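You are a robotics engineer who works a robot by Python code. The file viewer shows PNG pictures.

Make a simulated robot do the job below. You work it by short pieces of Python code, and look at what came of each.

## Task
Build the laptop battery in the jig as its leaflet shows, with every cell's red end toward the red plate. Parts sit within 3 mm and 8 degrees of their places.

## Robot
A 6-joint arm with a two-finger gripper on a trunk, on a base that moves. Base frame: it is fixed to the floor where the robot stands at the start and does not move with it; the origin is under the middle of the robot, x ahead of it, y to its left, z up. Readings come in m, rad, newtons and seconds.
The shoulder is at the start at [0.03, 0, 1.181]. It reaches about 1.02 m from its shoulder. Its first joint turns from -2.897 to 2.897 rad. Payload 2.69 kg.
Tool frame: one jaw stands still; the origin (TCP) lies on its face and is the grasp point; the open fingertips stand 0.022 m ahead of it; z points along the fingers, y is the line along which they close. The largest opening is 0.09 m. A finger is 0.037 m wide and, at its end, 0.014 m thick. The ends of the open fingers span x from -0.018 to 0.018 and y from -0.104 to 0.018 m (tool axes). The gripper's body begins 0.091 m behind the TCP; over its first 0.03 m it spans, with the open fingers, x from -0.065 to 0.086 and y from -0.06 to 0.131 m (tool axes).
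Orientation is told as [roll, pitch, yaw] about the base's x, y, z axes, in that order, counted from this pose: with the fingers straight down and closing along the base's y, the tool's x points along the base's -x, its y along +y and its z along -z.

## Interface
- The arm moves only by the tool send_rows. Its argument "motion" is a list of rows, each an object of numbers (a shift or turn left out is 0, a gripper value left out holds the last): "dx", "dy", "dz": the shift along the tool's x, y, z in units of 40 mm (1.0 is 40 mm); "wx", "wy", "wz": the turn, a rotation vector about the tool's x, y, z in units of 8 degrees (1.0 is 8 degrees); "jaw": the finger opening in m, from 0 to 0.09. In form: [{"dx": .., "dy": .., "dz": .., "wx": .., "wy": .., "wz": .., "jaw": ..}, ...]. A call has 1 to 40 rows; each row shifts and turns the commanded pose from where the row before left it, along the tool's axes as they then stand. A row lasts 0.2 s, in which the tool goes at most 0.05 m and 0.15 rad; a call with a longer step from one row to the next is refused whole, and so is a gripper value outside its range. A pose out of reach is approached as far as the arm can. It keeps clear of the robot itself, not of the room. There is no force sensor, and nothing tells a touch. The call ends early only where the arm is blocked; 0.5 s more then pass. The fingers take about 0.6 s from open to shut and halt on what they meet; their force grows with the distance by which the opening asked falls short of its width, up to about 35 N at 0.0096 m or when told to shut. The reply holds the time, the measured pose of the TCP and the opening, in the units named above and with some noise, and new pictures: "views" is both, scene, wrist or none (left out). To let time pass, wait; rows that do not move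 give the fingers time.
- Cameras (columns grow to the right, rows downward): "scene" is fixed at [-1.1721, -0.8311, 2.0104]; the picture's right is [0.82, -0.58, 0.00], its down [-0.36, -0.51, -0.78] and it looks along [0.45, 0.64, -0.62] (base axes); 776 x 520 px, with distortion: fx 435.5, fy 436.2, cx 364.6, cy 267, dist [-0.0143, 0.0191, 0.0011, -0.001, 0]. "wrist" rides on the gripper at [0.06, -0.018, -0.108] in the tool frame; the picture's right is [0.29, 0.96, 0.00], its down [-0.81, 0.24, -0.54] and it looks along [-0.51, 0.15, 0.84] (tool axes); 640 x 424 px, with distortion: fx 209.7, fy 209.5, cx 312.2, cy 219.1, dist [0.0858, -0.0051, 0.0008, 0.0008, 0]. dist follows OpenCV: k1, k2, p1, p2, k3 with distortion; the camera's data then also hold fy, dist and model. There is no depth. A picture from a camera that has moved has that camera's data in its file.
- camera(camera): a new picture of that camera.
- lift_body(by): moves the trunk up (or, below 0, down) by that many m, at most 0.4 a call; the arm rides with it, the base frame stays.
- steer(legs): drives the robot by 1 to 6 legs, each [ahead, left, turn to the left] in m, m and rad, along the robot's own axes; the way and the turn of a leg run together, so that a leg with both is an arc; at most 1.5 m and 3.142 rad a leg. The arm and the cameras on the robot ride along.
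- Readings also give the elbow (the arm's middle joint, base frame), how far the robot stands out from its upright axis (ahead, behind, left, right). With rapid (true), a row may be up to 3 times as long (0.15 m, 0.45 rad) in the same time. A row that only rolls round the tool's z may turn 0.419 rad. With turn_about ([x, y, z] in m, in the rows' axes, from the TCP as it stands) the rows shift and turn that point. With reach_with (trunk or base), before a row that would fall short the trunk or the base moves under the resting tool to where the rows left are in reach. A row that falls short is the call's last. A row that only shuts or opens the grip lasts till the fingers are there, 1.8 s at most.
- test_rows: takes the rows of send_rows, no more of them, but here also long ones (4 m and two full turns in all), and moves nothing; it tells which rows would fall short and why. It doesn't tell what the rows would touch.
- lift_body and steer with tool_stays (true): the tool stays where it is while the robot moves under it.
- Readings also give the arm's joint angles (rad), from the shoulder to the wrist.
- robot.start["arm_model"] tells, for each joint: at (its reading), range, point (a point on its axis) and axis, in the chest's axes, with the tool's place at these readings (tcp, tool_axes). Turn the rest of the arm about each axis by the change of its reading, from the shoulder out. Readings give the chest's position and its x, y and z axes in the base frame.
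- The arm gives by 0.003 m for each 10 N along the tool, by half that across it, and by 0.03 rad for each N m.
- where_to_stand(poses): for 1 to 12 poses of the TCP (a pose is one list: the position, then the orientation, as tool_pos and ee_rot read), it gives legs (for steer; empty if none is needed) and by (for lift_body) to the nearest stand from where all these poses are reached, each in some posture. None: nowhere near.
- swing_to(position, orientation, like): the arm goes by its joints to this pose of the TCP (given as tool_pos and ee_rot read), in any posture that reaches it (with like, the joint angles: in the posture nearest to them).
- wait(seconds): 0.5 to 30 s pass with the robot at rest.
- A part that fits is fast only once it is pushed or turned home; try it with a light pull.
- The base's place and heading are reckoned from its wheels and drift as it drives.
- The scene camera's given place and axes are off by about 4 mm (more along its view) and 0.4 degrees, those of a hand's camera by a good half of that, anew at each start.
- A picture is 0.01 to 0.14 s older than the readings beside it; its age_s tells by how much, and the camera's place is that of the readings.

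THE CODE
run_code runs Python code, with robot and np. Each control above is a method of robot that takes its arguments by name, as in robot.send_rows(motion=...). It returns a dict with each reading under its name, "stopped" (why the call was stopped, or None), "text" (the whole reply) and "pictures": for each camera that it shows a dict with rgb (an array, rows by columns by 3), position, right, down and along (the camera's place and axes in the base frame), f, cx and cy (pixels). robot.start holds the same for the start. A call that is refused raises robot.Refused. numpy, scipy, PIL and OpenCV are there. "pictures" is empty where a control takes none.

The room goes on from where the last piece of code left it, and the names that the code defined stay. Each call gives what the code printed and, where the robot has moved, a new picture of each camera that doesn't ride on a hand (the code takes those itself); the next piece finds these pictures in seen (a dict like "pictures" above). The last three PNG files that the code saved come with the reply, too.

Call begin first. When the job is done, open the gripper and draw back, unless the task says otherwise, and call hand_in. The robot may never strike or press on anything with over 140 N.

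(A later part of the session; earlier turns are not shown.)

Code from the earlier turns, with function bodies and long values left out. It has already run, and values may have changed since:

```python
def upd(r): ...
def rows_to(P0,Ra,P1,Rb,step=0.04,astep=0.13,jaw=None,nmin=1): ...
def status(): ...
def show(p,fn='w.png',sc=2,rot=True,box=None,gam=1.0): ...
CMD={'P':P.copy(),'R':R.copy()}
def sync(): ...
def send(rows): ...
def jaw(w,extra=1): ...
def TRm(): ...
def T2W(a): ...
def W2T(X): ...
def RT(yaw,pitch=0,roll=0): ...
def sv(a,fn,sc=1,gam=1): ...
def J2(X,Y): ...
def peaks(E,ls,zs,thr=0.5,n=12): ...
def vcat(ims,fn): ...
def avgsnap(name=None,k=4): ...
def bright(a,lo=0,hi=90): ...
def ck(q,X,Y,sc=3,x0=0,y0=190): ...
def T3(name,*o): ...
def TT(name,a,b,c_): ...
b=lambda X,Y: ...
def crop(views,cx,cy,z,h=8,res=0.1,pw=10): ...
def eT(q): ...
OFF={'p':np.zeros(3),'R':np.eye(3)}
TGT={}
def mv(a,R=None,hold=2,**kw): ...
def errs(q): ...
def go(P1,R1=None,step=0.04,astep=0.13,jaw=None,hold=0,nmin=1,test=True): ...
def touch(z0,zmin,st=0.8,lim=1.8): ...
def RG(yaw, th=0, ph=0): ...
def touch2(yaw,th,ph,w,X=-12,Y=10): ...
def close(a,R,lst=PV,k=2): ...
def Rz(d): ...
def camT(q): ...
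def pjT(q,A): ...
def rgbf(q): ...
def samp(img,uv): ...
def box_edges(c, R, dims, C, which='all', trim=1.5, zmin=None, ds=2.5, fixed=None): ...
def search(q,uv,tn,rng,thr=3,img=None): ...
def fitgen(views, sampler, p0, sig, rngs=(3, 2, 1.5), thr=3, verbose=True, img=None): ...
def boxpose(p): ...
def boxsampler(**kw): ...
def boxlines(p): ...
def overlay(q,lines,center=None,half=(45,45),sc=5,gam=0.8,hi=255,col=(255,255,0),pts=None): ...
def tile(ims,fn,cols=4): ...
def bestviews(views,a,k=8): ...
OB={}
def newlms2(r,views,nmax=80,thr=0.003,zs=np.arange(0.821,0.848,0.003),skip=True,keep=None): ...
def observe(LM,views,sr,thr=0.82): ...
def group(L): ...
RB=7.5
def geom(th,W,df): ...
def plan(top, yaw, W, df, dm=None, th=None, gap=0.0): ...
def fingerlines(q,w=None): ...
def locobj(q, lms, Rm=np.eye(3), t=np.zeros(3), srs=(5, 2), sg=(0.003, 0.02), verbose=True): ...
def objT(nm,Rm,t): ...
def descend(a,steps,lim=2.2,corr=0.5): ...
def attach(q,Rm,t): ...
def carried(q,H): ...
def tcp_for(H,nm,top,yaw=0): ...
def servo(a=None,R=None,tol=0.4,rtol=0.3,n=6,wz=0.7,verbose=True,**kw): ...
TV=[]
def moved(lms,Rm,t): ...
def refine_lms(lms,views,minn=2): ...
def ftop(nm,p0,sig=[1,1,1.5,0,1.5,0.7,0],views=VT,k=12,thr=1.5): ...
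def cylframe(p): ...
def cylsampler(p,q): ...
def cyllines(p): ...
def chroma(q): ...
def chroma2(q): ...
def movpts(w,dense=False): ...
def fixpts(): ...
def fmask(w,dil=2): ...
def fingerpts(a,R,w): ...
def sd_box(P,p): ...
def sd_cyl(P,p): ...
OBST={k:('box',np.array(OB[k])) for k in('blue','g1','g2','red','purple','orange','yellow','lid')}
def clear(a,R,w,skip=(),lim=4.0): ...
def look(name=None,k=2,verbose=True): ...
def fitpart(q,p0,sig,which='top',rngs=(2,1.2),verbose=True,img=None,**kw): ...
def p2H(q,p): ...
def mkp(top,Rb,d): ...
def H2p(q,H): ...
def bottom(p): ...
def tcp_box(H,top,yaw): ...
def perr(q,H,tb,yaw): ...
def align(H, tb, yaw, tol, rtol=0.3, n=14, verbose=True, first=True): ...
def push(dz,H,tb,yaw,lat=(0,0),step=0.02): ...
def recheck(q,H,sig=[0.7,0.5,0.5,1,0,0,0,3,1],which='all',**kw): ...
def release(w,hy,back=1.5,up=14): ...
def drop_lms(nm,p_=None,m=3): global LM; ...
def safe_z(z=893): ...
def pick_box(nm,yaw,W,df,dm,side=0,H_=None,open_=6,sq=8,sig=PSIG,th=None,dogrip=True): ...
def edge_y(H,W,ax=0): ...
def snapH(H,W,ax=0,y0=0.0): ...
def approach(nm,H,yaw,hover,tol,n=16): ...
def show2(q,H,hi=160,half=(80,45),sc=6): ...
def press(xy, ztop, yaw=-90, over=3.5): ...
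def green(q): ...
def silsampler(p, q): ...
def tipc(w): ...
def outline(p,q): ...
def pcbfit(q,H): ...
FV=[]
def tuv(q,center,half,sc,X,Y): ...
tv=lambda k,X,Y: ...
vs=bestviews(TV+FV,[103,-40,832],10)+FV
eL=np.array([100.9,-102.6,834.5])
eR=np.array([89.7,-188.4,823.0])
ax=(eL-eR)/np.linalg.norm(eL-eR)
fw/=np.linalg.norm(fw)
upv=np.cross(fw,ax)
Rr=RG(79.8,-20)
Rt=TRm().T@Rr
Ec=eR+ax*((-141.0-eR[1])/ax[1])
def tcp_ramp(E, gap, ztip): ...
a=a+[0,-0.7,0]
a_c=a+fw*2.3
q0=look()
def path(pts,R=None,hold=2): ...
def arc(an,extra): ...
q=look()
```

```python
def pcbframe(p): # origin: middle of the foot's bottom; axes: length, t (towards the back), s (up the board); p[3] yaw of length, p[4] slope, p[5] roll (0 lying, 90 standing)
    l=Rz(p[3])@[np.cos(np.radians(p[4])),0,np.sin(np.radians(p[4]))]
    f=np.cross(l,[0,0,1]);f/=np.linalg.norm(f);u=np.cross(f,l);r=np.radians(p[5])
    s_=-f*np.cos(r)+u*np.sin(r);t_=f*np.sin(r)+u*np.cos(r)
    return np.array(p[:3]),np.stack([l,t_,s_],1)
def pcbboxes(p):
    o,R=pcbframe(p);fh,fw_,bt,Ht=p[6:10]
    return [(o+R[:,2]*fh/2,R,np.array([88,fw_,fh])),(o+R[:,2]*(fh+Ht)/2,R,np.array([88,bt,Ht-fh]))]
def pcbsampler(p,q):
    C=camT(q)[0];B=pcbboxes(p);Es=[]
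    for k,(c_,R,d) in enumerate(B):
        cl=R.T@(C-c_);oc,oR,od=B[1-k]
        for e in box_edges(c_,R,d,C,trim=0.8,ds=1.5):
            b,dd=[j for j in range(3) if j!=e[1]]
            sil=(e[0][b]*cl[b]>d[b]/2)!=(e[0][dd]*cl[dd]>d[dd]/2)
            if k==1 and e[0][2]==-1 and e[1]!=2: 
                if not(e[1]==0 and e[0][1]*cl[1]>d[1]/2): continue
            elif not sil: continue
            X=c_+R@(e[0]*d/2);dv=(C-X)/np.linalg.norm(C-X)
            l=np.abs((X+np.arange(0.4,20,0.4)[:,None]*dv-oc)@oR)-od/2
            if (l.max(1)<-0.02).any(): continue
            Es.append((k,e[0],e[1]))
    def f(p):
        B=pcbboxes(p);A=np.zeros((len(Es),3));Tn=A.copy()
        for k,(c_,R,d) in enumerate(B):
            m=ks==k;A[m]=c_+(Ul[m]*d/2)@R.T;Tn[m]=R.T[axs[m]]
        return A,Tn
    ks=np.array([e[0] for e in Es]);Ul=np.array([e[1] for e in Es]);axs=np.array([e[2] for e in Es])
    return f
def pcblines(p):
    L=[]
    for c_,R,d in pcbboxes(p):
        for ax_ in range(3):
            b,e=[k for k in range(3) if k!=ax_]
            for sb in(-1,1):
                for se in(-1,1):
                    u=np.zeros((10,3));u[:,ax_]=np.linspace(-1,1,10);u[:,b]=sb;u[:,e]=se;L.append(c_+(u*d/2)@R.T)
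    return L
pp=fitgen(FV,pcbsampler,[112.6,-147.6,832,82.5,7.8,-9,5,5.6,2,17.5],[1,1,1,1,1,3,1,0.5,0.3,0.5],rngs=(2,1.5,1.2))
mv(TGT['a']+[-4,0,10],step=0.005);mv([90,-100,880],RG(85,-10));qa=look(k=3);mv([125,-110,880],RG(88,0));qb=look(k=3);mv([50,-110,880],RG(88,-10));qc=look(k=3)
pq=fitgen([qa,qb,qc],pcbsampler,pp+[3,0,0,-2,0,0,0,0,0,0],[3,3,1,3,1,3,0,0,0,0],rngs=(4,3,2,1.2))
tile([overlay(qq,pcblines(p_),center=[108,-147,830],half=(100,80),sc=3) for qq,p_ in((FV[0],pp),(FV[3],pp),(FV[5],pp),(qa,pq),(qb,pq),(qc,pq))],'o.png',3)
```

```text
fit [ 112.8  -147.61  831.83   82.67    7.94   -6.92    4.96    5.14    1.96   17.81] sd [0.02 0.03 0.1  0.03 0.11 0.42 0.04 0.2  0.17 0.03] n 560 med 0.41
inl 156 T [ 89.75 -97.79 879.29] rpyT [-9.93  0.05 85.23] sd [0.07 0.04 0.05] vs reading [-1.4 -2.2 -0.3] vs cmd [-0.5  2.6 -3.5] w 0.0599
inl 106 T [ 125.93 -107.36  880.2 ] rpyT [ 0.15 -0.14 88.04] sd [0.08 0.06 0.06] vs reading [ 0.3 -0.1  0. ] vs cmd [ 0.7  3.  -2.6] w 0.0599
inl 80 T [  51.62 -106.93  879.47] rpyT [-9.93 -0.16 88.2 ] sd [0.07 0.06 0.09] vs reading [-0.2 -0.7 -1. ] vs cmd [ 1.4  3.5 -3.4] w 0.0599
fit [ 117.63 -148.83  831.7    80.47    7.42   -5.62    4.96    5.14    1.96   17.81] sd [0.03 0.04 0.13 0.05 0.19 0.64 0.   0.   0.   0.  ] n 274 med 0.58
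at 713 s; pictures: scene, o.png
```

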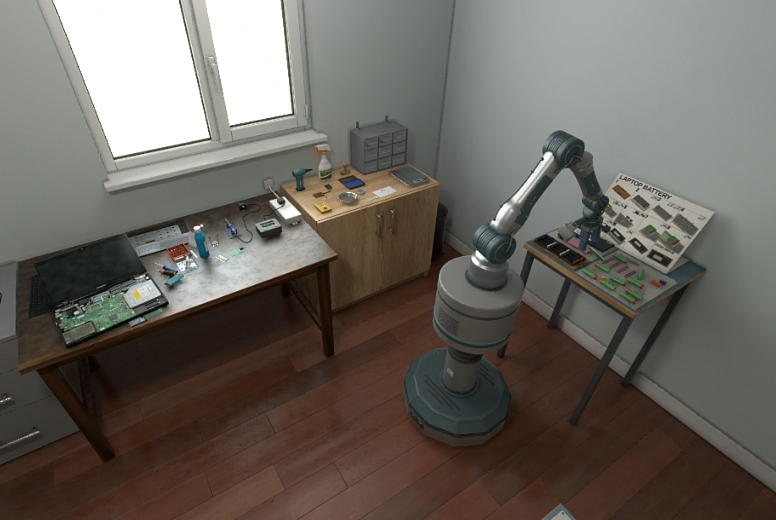

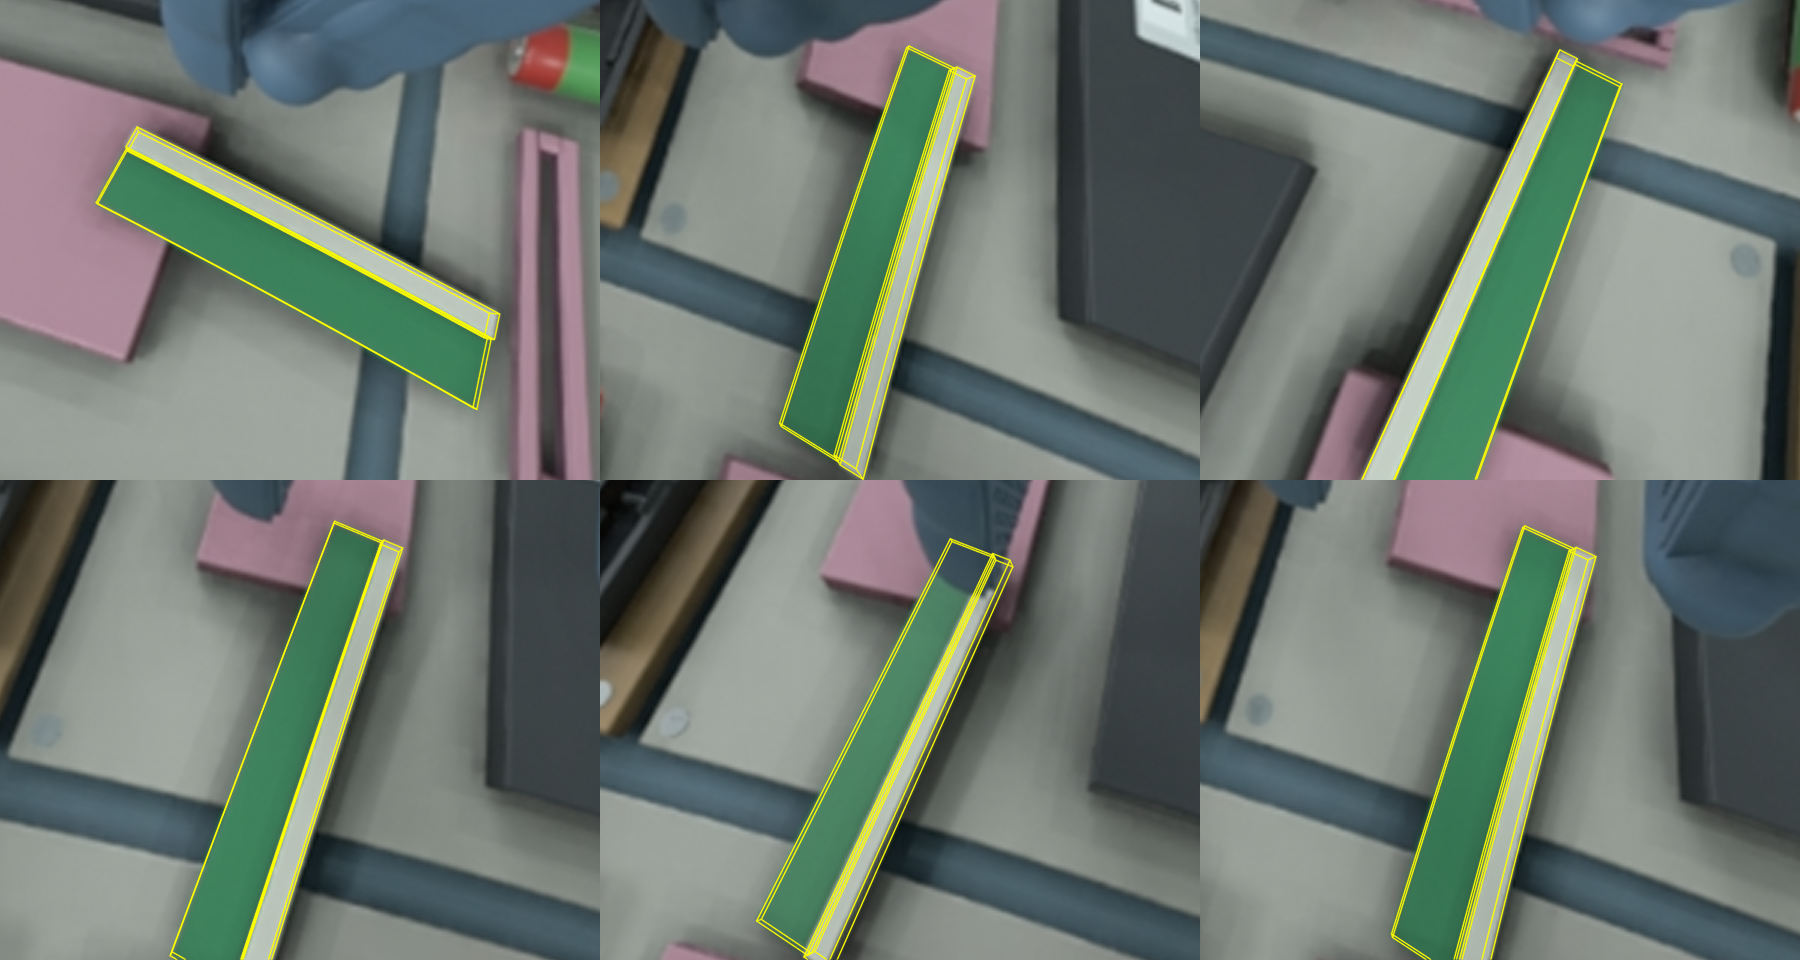

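```python
import inspect
status()
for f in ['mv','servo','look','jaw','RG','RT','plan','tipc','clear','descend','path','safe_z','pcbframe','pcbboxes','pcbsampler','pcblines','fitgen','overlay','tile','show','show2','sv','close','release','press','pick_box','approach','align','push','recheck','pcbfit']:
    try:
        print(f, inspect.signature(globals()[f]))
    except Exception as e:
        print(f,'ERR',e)
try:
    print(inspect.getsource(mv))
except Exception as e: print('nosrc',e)
```

```text
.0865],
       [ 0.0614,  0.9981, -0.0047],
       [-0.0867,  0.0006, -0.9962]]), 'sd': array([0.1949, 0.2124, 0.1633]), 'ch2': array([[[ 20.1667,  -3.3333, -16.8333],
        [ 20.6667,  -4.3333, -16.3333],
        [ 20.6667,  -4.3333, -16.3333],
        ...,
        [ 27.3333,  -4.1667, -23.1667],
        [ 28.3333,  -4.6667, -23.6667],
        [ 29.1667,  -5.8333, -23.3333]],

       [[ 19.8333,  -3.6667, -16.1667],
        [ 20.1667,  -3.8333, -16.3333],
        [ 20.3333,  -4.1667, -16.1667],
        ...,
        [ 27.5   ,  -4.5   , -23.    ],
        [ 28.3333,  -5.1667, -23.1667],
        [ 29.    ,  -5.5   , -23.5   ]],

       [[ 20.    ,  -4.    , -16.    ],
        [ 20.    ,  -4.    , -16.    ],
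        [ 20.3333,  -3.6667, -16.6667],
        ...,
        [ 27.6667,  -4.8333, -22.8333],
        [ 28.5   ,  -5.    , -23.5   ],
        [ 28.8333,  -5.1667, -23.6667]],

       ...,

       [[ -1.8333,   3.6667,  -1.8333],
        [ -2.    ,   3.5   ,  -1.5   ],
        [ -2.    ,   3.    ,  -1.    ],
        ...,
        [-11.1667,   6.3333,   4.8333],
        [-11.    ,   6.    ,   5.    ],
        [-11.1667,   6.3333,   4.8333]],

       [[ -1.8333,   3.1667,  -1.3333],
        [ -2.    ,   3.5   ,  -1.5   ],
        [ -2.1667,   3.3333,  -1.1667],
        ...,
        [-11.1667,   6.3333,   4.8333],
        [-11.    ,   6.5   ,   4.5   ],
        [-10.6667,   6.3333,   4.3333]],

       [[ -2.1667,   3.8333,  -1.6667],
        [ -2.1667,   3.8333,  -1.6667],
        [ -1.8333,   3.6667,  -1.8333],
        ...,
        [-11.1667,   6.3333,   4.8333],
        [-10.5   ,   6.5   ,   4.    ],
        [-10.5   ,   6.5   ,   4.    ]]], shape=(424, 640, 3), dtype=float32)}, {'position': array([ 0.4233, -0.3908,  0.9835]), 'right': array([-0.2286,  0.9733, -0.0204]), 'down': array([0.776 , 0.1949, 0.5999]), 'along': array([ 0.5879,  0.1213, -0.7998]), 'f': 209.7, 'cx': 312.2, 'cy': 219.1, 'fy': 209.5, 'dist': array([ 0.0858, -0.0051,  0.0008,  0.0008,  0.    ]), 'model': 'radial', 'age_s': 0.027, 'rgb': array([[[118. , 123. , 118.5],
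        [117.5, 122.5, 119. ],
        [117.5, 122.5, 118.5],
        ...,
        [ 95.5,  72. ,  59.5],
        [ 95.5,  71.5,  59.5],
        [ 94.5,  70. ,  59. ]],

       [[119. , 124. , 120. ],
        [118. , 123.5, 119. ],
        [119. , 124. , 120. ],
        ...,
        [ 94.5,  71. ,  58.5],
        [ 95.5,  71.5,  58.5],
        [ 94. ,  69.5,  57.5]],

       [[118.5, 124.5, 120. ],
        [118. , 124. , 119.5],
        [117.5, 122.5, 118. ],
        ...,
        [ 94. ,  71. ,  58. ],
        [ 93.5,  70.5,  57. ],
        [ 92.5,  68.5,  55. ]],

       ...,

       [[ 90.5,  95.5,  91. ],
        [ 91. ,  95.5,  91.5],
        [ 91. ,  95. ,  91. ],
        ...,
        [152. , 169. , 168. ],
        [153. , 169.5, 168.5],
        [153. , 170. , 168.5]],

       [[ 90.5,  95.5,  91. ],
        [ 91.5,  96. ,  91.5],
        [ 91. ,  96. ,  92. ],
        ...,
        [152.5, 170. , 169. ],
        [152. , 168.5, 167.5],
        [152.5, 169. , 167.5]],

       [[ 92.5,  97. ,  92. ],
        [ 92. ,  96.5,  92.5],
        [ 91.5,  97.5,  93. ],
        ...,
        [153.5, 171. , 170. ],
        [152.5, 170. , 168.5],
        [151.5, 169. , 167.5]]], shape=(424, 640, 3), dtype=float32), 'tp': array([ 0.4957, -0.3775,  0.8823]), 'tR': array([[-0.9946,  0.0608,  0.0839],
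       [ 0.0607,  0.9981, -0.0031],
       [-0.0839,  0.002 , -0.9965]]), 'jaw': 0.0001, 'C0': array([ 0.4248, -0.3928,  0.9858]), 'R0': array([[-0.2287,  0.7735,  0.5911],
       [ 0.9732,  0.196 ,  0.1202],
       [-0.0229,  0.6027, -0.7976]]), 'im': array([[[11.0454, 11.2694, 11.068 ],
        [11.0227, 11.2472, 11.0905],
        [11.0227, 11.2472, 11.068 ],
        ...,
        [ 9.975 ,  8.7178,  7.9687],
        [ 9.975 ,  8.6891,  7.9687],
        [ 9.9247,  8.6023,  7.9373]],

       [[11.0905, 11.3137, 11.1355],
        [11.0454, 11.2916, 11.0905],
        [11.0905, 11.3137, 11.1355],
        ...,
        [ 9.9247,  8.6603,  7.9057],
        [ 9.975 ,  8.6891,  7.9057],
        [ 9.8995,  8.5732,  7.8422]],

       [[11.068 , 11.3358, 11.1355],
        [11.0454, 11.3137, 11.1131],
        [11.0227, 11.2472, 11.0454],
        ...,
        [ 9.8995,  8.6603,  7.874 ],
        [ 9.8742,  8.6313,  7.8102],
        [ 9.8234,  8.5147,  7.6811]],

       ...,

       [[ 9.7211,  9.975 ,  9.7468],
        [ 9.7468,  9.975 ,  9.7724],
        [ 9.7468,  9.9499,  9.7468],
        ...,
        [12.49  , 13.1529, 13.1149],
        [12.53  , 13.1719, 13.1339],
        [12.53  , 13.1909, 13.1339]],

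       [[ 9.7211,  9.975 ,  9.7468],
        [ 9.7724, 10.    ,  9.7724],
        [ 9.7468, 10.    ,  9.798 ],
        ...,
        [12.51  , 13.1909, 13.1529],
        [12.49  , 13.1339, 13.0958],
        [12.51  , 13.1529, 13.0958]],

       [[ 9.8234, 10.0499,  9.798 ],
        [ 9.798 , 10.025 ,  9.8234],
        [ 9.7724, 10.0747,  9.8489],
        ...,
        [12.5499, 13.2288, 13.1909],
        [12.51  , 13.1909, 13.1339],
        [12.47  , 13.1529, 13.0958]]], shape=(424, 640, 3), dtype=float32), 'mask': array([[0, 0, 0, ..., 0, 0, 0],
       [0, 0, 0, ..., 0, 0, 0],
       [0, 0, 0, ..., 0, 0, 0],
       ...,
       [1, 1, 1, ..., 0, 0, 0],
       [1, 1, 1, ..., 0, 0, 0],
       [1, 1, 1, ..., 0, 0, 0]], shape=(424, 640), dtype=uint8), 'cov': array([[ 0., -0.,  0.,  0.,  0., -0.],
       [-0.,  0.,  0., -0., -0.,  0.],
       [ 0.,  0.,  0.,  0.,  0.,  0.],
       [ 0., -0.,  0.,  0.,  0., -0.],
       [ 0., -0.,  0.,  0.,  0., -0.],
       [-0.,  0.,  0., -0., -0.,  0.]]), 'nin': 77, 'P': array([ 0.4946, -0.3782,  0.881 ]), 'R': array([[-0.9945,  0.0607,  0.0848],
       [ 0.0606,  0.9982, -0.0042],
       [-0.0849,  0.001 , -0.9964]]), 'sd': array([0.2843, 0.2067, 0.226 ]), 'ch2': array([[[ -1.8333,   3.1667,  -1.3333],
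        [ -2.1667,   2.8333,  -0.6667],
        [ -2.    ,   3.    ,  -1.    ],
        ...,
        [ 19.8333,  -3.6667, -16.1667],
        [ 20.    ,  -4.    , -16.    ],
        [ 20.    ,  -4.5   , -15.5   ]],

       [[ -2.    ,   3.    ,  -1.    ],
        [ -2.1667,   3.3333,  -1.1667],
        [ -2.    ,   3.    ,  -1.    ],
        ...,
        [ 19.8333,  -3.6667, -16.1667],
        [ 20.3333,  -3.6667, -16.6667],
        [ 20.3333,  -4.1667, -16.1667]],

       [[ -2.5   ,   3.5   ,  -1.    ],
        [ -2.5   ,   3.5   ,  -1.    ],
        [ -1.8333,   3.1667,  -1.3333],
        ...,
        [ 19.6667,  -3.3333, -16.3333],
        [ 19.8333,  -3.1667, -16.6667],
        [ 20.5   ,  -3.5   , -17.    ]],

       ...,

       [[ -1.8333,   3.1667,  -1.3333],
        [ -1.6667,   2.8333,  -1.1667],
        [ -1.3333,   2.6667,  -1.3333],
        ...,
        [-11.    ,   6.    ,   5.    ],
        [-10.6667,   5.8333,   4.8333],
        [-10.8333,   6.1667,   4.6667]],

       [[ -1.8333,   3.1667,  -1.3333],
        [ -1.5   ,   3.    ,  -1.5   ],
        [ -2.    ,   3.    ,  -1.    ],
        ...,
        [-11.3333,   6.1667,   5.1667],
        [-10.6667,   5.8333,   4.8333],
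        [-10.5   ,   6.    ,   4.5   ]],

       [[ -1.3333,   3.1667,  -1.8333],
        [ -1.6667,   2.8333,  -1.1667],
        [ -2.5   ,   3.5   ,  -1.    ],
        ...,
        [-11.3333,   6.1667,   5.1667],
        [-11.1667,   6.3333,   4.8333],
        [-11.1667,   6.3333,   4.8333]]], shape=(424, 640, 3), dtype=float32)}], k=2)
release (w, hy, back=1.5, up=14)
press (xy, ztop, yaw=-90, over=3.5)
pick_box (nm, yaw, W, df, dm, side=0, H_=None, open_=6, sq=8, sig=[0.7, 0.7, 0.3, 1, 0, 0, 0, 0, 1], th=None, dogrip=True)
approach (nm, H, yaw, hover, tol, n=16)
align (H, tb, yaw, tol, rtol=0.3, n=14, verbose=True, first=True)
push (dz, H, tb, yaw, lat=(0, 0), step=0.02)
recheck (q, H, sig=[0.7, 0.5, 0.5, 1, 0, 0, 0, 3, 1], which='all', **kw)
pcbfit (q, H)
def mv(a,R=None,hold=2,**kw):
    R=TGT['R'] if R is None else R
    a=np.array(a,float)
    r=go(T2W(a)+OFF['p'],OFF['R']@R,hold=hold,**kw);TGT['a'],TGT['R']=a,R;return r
at 713 s; pictures: none, as the robot has not moved
```

```python
for k,(ty,p_) in OBST.items(): print(k,ty,np.round(np.array(p_,float),1).tolist())
q=look();print(W2T(q['P']),TGT['a'])
show(q,'w.png',2,gam=0.8) if q['rgb'].dtype==np.uint8 else sv(q['rgb'][::-1,::-1],'w.png',2,0.8)
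tile([overlay(q,[],center=pq[:3],half=(100,60),sc=5,hi=200),overlay(q,pcblines(pq),center=pq[:3],half=(100,60),sc=5,hi=200)],'o.png',2)
```

```text
blue box [-21.6, 65.4, 848.5, 0.0, 62.5, 3.6, 18.6, 0.0, 0.0]
g1 box [-21.6, -4.6, 848.5, 0.0, 62.5, 3.6, 18.6, 0.0, 0.0]
g2 box [-21.6, -74.6, 848.5, 0.0, 62.5, 3.6, 18.6, 0.0, 0.0]
red box [-21.6, -144.6, 848.5, 0.0, 62.5, 3.6, 18.6, 0.0, 0.0]
purple box [173.8, -417.5, 839.1, 101.6, 23.7, 9.7, 16.0]
orange box [141.2, -406.0, 839.0, 89.3, 35.5, 9.8, 16.0]
yellow box [-17.7, -271.8, 837.4, -27.1, 15.4, 7.6, 14.0]
lid box [198.3, -39.4, 834.2, 90.0, 219.7, 87.7, 11.0]
A cyl [-42.1, -223.1, 831.9, -90.0, 9.0, 64.4, 9.8, -0.1]
B cyl [-42.2, -307.2, 832.3, 90.0, 9.0, 64.0, 9.9, -0.6]
C cyl [-42.2, -399.4, 832.3, -90.3, 9.0, 64.3, 10.0, -1.3]
D cyl [-1.8, -399.9, 831.9, 90.0, 8.9, 64.4, 9.9, -0.2]
E cyl [41.8, -223.6, 831.7, 90.0, 9.0, 64.4, 10.1, -0.1]
F cyl [19.4, -314.9, 831.9, -80.6, 8.9, 64.0, 9.7, -0.7]
G cyl [68.6, -359.9, 831.9, -85.9, 8.9, 64.5, 9.9, -0.9]
H cyl [172.0, -223.8, 831.9, 90.3, 8.9, 64.3, 10.1, -0.4]
I cyl [142.9, -340.8, 831.9, 21.3, 8.9, 64.5, 9.8, -0.3]
mat box [85.0, -180.0, 823.0, 0.0, 330.0, 560.0, 10.0]
jig box [-12.1, -39.2, 827.4, 0.0, 112.0, 252.0, 6.0]
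front box [-55.0, -39.7, 839.5, 90.0, 220.0, 2.6, 12.0]
back box [30.4, -39.7, 839.5, 90.0, 220.0, 2.6, 12.0]
left box [-12.2, 69.0, 839.5, 0.0, 88.0, 2.6, 12.0]
right box [-12.2, -148.4, 839.5, 0.0, 88.0, 2.6, 12.0]
part box [11.6, -39.7, 839.5, 90.0, 220.0, 2.4, 12.0]
rib1 box [-32.4, -39.7, 838.1, 90.0, 205.0, 2.4, 10.0]
rib2 box [-10.8, -39.7, 838.1, 90.0, 205.0, 2.4, 10.0]
fN box [-60.3, -39.3, 832.4, 90.0, 77.0, 8.0, 5.0]
fF box [36.2, -39.3, 832.4, 90.0, 77.0, 8.0, 5.0]
fL box [-12.1, 75.2, 832.4, 0.0, 31.0, 8.0, 5.0]
fR box [-12.1, -153.7, 832.4, 0.0, 31.0, 8.0, 5.0]
lip1 box [-52.8, 30.8, 842.6, 90.0, 18.0, 2.0, 5.0]
lip2 box [-52.8, -110.0, 842.6, 90.0, 18.0, 2.0, 5.0]
lip3 box [28.3, 30.8, 842.6, 90.0, 18.0, 2.0, 5.0]
lip4 box [28.3, -110.0, 842.6, 90.0, 18.0, 2.0, 5.0]
pcbhold box [205.4, -246.7, 829.2, 90.0, 96.0, 13.0, 6.0]
riser box [102.1, -39.3, 832.3, 90.0, 159.8, 51.7, 9.0]
inl 82 T [  51.61 -106.93  879.47] rpyT [-9.93 -0.16 88.2 ] sd [0.07 0.06 0.09] vs reading [-0.2 -0.7 -1. ] vs cmd [ 1.4  3.5 -3.4] w 0.0599
[  51.6093 -106.9267  879.4673] [  50. -110.  880.]
at 713 s; pictures: w.png, o.png
```

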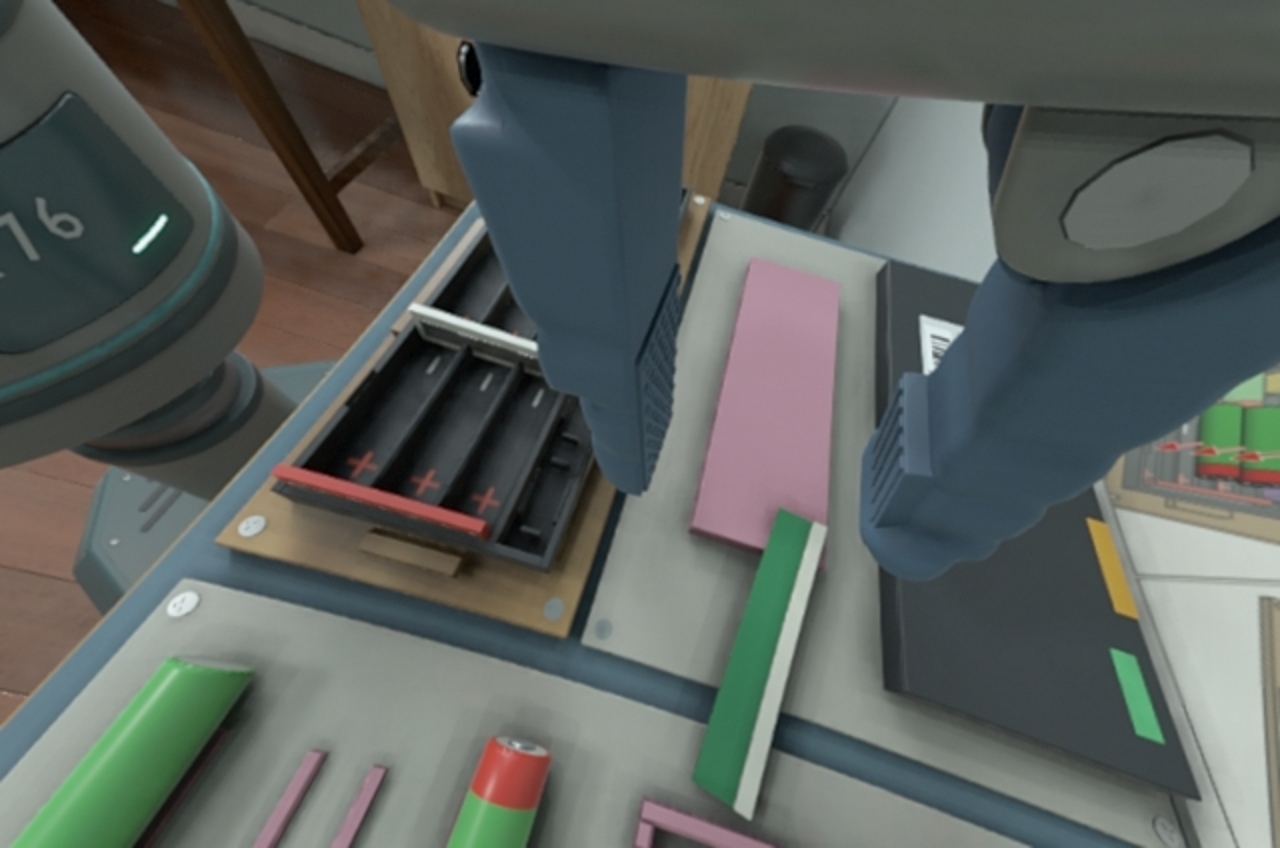

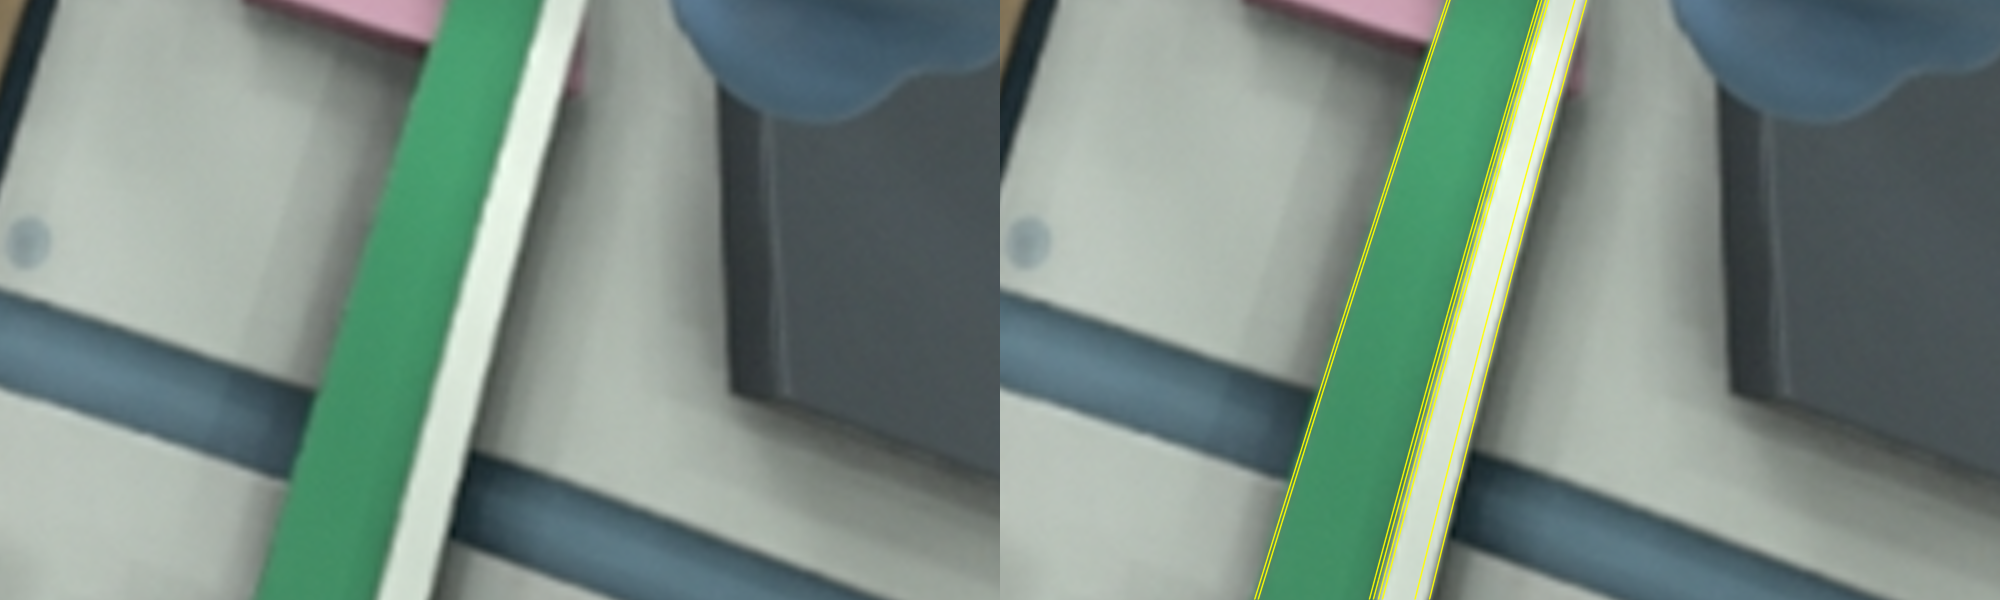

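```python
status()
mv([50,-110,900],RG(85,0))
r=robot.lift_body(by=-0.07,tool_stays=True);upd(r);print(r['text']);sync()
OFF['p']=np.zeros(3);OFF['R']=np.eye(3)
q=look();status()
def qtest(a,R):
    t=robot.test_rows(motion=rows_to(CMD['P'],CMD['R'],T2W(np.array(a,float)),R,0.2,0.5))['text'];print(a,t[:400])
qtest([101,-141,846],RG(80,3));qtest([60,-40,850],RG(90,-30))
```

```text
t 713.2 pos [ 0.5451 -0.1092  0.8805] rpy [-9.85 -0.06 84.51] w 0.0599 q [ 0.22  0.46  0.    2.    0.04  0.51 -1.73]
time: 716.1
tool_pos: [0.5436, -0.1094, 0.9033]
ee_rot: [-0.001, -0.003, 1.418]
width: 0.0599
joint angles: [0.213, 0.394, 0.0, 1.782, 0.003, 0.96, -1.634]
elbow: [0.2187, -0.0417, 1.3238]
trunk travel left (down, up): [-0.034, 0.506]
robot x, y, heading: [0.0018, 0.0009, -0.0]
stands out: [0.625, 0.27, 0.27, 0.27]
chest position: [0.0027, 0.0001, 0.9643]
chest axes: [[1.0, 0.0, -0.0028], [0.0, 1.0, 0.0005], [0.0028, -0.0005, 1.0]]
inl 72 T [  50.88 -107.75  902.68] rpyT [-0.04 -0.23 84.9 ] sd [0.09 0.09 0.11] vs reading [ 0.5 -1.3 -0.6] vs cmd [ 0.6 -1.3 -0.6] w 0.0599
t 716.1 pos [ 0.5436 -0.1094  0.9033] rpy [-0.06 -0.17 81.25] w 0.0599 q [ 0.21  0.39  0.    1.78  0.    0.96 -1.63]
[101, -141, 846] every row is in reach
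[60, -40, 850] every row is in reach
at 716 s; pictures: scene
```

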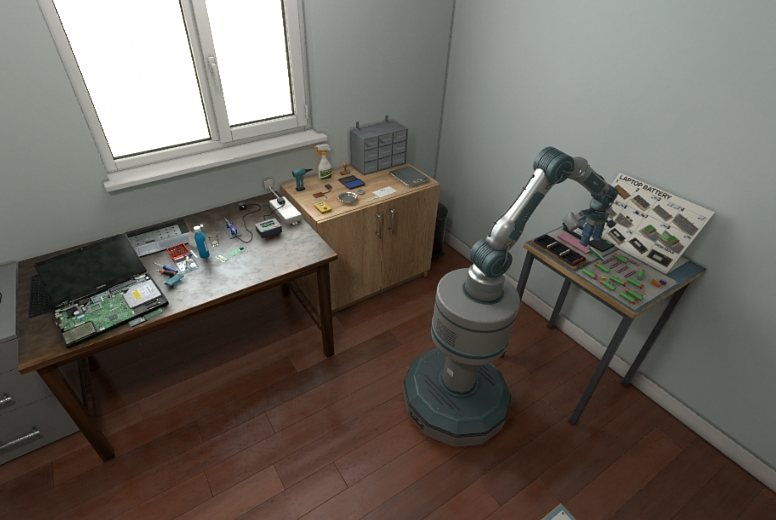

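```python
def hplan(p,s_len,th,ph,up):
    o,Rp=pcbframe(p);l,t_,s_=Rp.T
    corner=o+l*s_len+t_*p[7]/2
    edge=o+l*s_len+s_*p[9]
    R=RG(p[3],th,ph);Rt=TRm().T@R
    # round centre
    f=np.cross(l,[0,0,1]);f/=np.linalg.norm(f);u=np.cross(f,l)
    cen=corner+u*up+f*np.sqrt(RB**2-up**2)
    ycen=(cen-edge)@Rt[:,1];w=-ycen-RB-0.8;y,z=tipc(w)
    a=cen-Rt[:,1]*y-Rt[:,2]*z
    return a,R,w,(edge-a)@Rt
for ph in(-5,5):
    print(ph,(TRm().T@RG(80.47,3,ph))[:,0],pcbframe(pq)[1][:,0])
for th,ph in((3,-5),(3,5),(5,7),(5,-7)):
    a,R,w,e_=hplan(pq,7,th,ph,3.0);F=fingerpts(a,R,w)
    print(th,ph,a.round(1),round(w,1),e_.round(1),'lowest',{k:v[v[:,2].argmin()].round(1) for k,v in F.items()},clear(a,R,w+6))
```

```text
-5 [-0.1694 -0.9817 -0.087 ] [0.1642 0.9779 0.1292]
5 [-0.1604 -0.9832  0.087 ] [0.1642 0.9779 0.1292]
3 -5 [ 101.9 -140.6  847. ] 15.6 [-0.2 -0.  16.2] lowest {'fixed': array([  98. , -156.6,  823.5]), 'moving': array([ 121.7, -161.2,  829. ])} [('fixed', 'mat', 0.5), ('fixed', 'riser', -0.9)]
3 5 [ 102.1 -139.2  847. ] 15.6 [-1.7 -0.  16.1] lowest {'fixed': array([ 103.6, -122.7,  823.5]), 'moving': array([ 127.6, -126.2,  829. ])} [('fixed', 'mat', 0.5), ('fixed', 'riser', 0.6)]
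5 7 [ 102.8 -139.1  847.7] 15.3 [-2.1 -0.  16.8] lowest {'fixed': array([ 103.3, -123.3,  823.7]), 'moving': array([ 127.2, -126.4,  828.5])} [('fixed', 'mat', 0.7), ('fixed', 'riser', 1.2), ('moving', 'mat', 3.5)]
5 -7 [ 102.5 -140.9  847.7] 15.3 [ 0.2 -0.  17. ] lowest {'fixed': array([  97.8, -156. ,  823.7]), 'moving': array([ 121.4, -160.8,  828.5])} [('fixed', 'mat', 0.7), ('fixed', 'riser', -1.3), ('moving', 'mat', 3.5)]
at 716 s; pictures: none, as the robot has not moved
```

```python
a,R,w,e_=hplan(pq,3.5,7,-6,3.0);print(a,w,e_,clear(a,R,w+8))
hy=Rz(pq[3])@[0,1,0]
mv([a[0],a[1],890],R,hold=0);jaw((w+9)*1e-3,3)
q=servo(a+hy*3+[0,0,20],tol=0.7,n=5)
q=look(k=3)
pq2=fitgen([q],pcbsampler,pq,[0.7,0.7,0.2,1,0.3,1,0,0,0,0])
tile([overlay(q,[],center=pq[:3],half=(100,90),sc=4,hi=200),overlay(q,pcblines(pq2)+fingerlines(q),center=pq[:3],half=(100,90),sc=4,hi=200)],'o.png',2)
```

```text
[ 102.5971 -144.3107  847.9121] 14.980839998845308 [ 0.1233  0.     17.7039] [('fixed', 'mat', 1.3), ('fixed', 'riser', 2.3), ('moving', 'mat', 2.5)]
servo 3 at [  99.58 -144.2   867.6 ] err [-0.06 -0.39 -0.31] [-0.2  -0.19  0.01] inl 29 sd [0.11 0.1  0.13] w 0.0241
inl 29 T [  99.59 -144.2   867.61] rpyT [ 6.82 -5.8  79.77] sd [0.11 0.1  0.14] vs reading [-2.  -0.1  0.1] vs cmd [ 1.  -1.3 -1.8] w 0.0241
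fit [ 117.29 -148.39  831.6    80.61    7.26   -6.02    4.96    5.14    1.96   17.81] sd [0.04 0.07 0.17 0.08 0.22 0.56 0.   0.   0.   0.  ] n 107 med 0.47
at 721 s; pictures: scene, o.png
```

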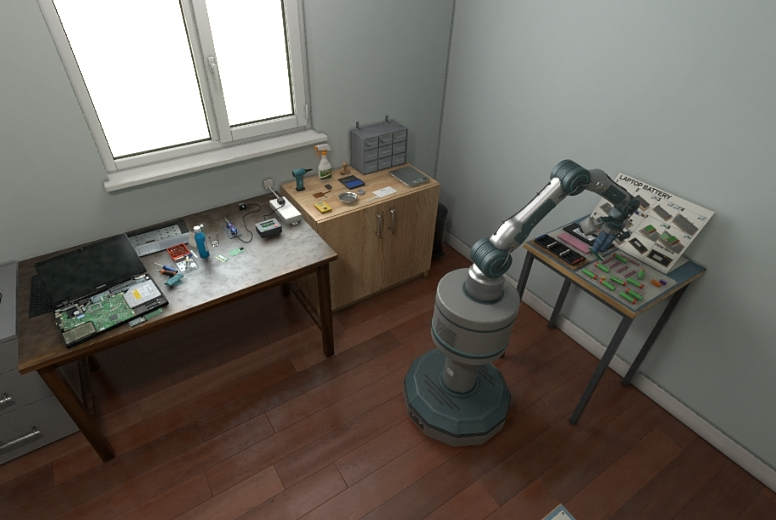

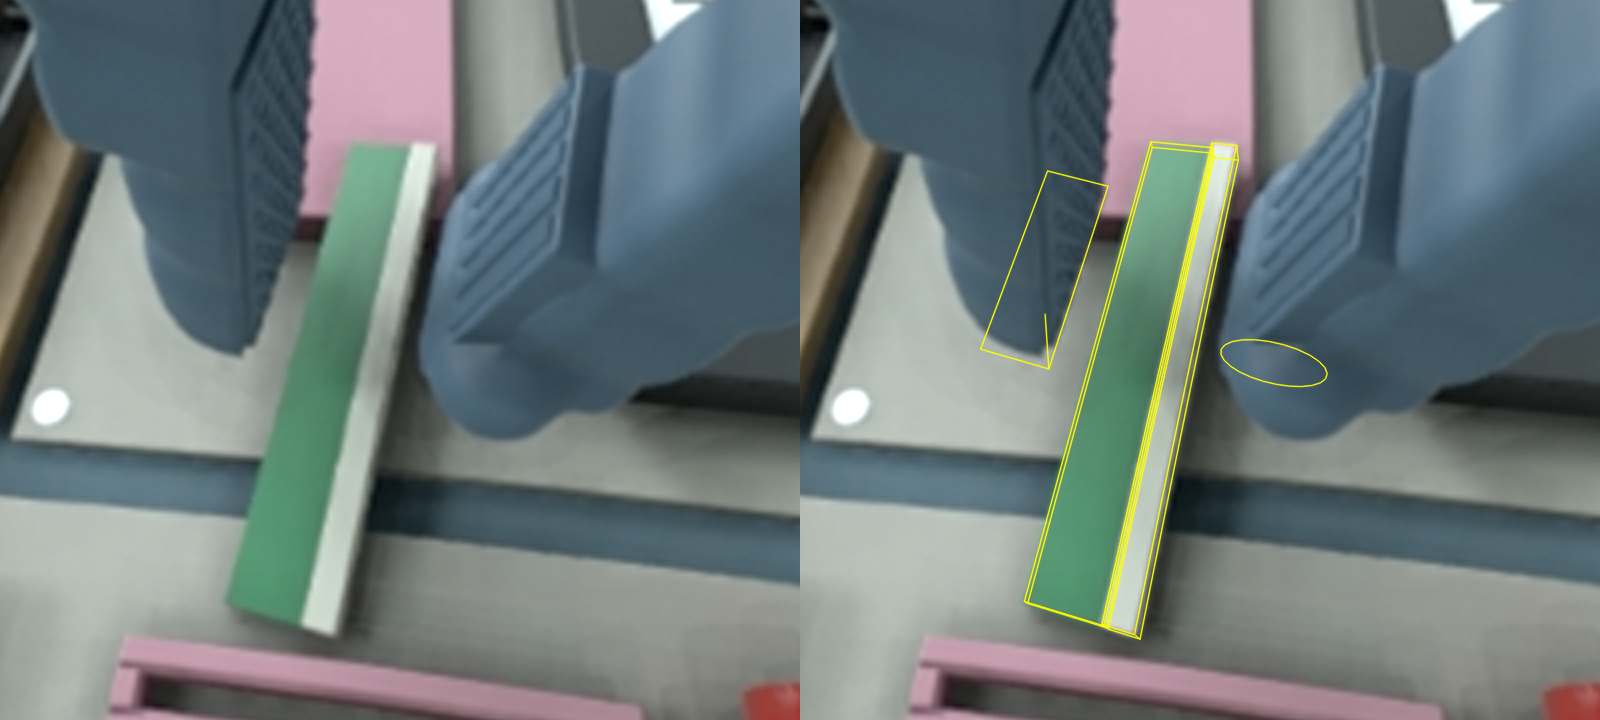

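```python
q,ok=descend(a+hy*3,[10,4,0.3]);assert ok
q=servo(a+hy*0.6+[0,0,0.3],tol=0.6,n=4)
q=look(k=2)
pq3=fitgen([q],pcbsampler,pq2,[0.7,0.7,0.2,1,0.3,1,0,0,0,0])
tile([overlay(q,[],center=pq[:3],half=(100,110),sc=4,hi=200),overlay(q,pcblines(pq3)+fingerlines(q),center=pq[:3],half=(100,110),sc=4,hi=200)],'o.png',2)
```

```text
dz 10 err [-0.27 -0.4  -0.93] [-0.17 -0.17 -0.02] w 0.0241 inl 28
  dz 4 err [-0.32  0.62 -0.34] [-0.15 -0.14  0.01] w 0.0241 inl 27
  dz 0.3 err [-0.22  0.46 -0.11] [-0.19 -0.16 -0.03] w 0.0241 inl 33
servo 1 at [ 102.32 -144.12  847.97] err [ 0.31  0.1  -0.25] [-0.15 -0.17 -0.01] inl 36 sd [0.12 0.1  0.16] w 0.0241
inl 36 T [ 102.32 -144.13  847.97] rpyT [ 6.84 -5.84 79.75] sd [0.12 0.1  0.16] vs reading [-0.  -0.1 -0.8] vs cmd [ 0.7 -0.2 -2.4] w 0.0241
fit [ 118.25 -148.79  831.61   79.82    7.18   -5.94    4.96    5.14    1.96   17.81] sd [0.04 0.07 0.16 0.09 0.2  0.56 0.   0.   0.   0.  ] n 93 med 0.49
at 725 s; pictures: scene, o.png
```

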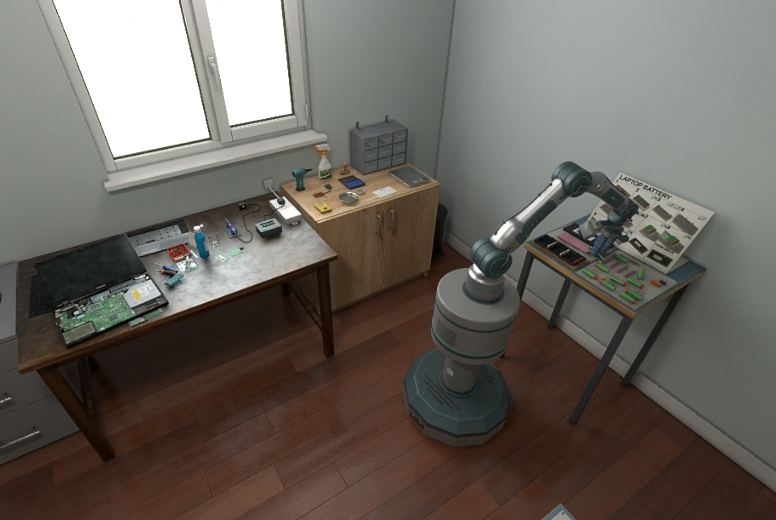

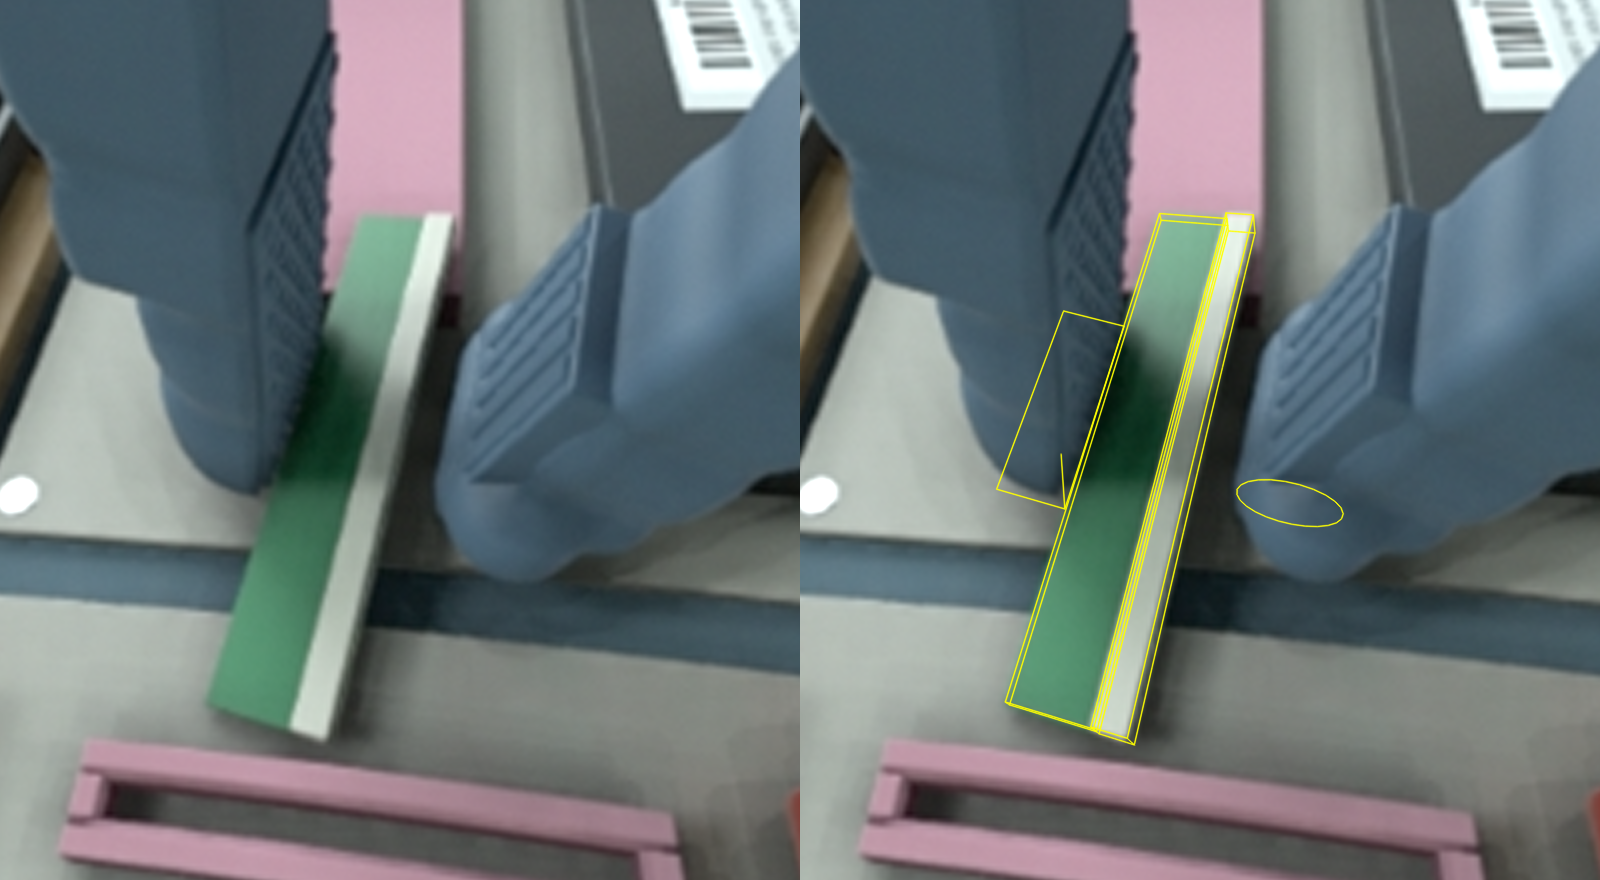

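```python
print(jaw(0.0180,2),jaw(0.0125,3))
qa=look(k=2)
pq4=fitgen([qa],pcbsampler,pq3,[0.7,0.7,0.3,1,0.5,2,0,0,0,0])
def pH(q,p):
    o,Rp=pcbframe(p);Rt=TRm().T@q['R'];return dict(t=Rt.T@(o-W2T(q['P'])),R=Rt.T@Rp,d=np.array(p[6:]))
def frame2p(o,Rp,d):
    l=Rp[:,0];yaw=np.degrees(np.arctan2(l[1],l[0]));sl=np.degrees(np.arcsin(l[2]))
    f=np.cross(l,[0,0,1]);f/=np.linalg.norm(f);u=np.cross(f,l)
    return np.r_[o,yaw,sl,np.degrees(np.arctan2(Rp[:,2]@u,-Rp[:,2]@f)),d]
def Hp(q,H):
    Rt=TRm().T@q['R'];return frame2p(W2T(q['P'])+Rt@H['t'],Rt@H['R'],H['d'])
HP=pH(qa,pq4)
mv(TGT['a']+[0,0,4],step=0.002);qb=look(k=2);pe=Hp(qb,HP);print(pe.round(2))
pf=fitgen([qb],pcbsampler,pe,[0.7,0.7,1.5,1,1.5,3,0,0,0,0])
tile([overlay(qa,pcblines(pq4),center=pq[:3],half=(100,110),sc=4,hi=200),overlay(qb,pcblines(pe),center=pq[:3],half=(100,110),sc=4,hi=200)],'o.png',2)
```

```text
0.0178 0.0143
inl 30 T [ 101.87 -144.19  847.99] rpyT [ 6.94 -5.88 79.72] sd [0.12 0.1  0.16] vs reading [-0.3 -0.9 -0. ] vs cmd [ 0.3 -0.2 -2.3] w 0.0143
fit [ 117.48 -148.75  831.74   79.98    7.12   -6.37    4.96    5.14    1.96   17.81] sd [0.05 0.08 0.23 0.1  0.27 0.67 0.   0.   0.   0.  ] n 77 med 0.3
Traceback (most recent call last):
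  File "code96", line 14, in <module>
    mv(TGT['a']+[0,0,4],step=0.002);qb=look(k=2);pe=Hp(qb,HP);print(pe.round(2))
                                       ~~~~^^^^^
  File "code62", line 47, in look
    q=avgsnap(name,k);q['jaw']=ST['r']['width'];q['emask']=fmask(max(0,q['jaw']*1e3),1);q['mask']=cv2.dilate(q['emask'],np.ones((9,9),np.uint8));return loc(q,verbose)
                                                                                                                                                        ~~~^^^^^^^^^^^
  File "code26", line 21, in loc
    ms=[(i,match(lms[i],lms[i]['X'],q,sr)) for i in idx]
           ~~~~~^^^^^^^^^^^^^^^^^^^^^^^^^
  File "code22", line 35, in match
    uq=projc(cq);u,v=int(round(uq[0,0])),int(round(uq[0,1]));m=HP+sr
                                                               ~~^~~
TypeError: unsupported operand type(s) for +: 'dict' and 'int'
at 729 s; pictures: scene
```

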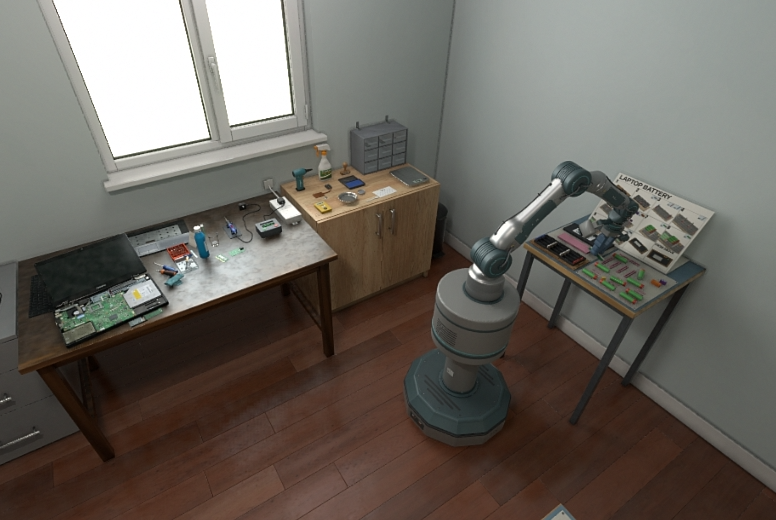

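```python
HPCB=HP
import linecache,re
HP=5
qb=look(k=2);pe=Hp(qb,HPCB);print(pe.round(2))
pf=fitgen([qb],pcbsampler,pe,[0.7,0.7,1.5,1,1.5,3,0,0,0,0])
tile([overlay(qa,pcblines(pq4),center=pq[:3],half=(100,110),sc=4,hi=200),overlay(qb,pcblines(pe),center=pq[:3],half=(100,110),sc=4,hi=200)],'o.png',2)
```

```text
inl 22 T [ 102.34 -143.37  853.03] rpyT [ 7.02 -5.85 79.77] sd [0.11 0.1  0.17] vs reading [-0.9 -0.3  0. ] vs cmd [ 0.8  0.6 -1.3] w 0.0127
[ 117.93 -147.93  836.75   80.03    7.09   -6.29    4.96    5.14    1.96   17.81]
fit [ 118.11 -149.34  835.85   78.91   10.76   -7.26    4.96    5.14    1.96   17.81] sd [0.1  0.14 0.58 0.17 0.67 1.   0.   0.   0.   0.  ] n 59 med 0.57
at 729 s; pictures: o.png
```

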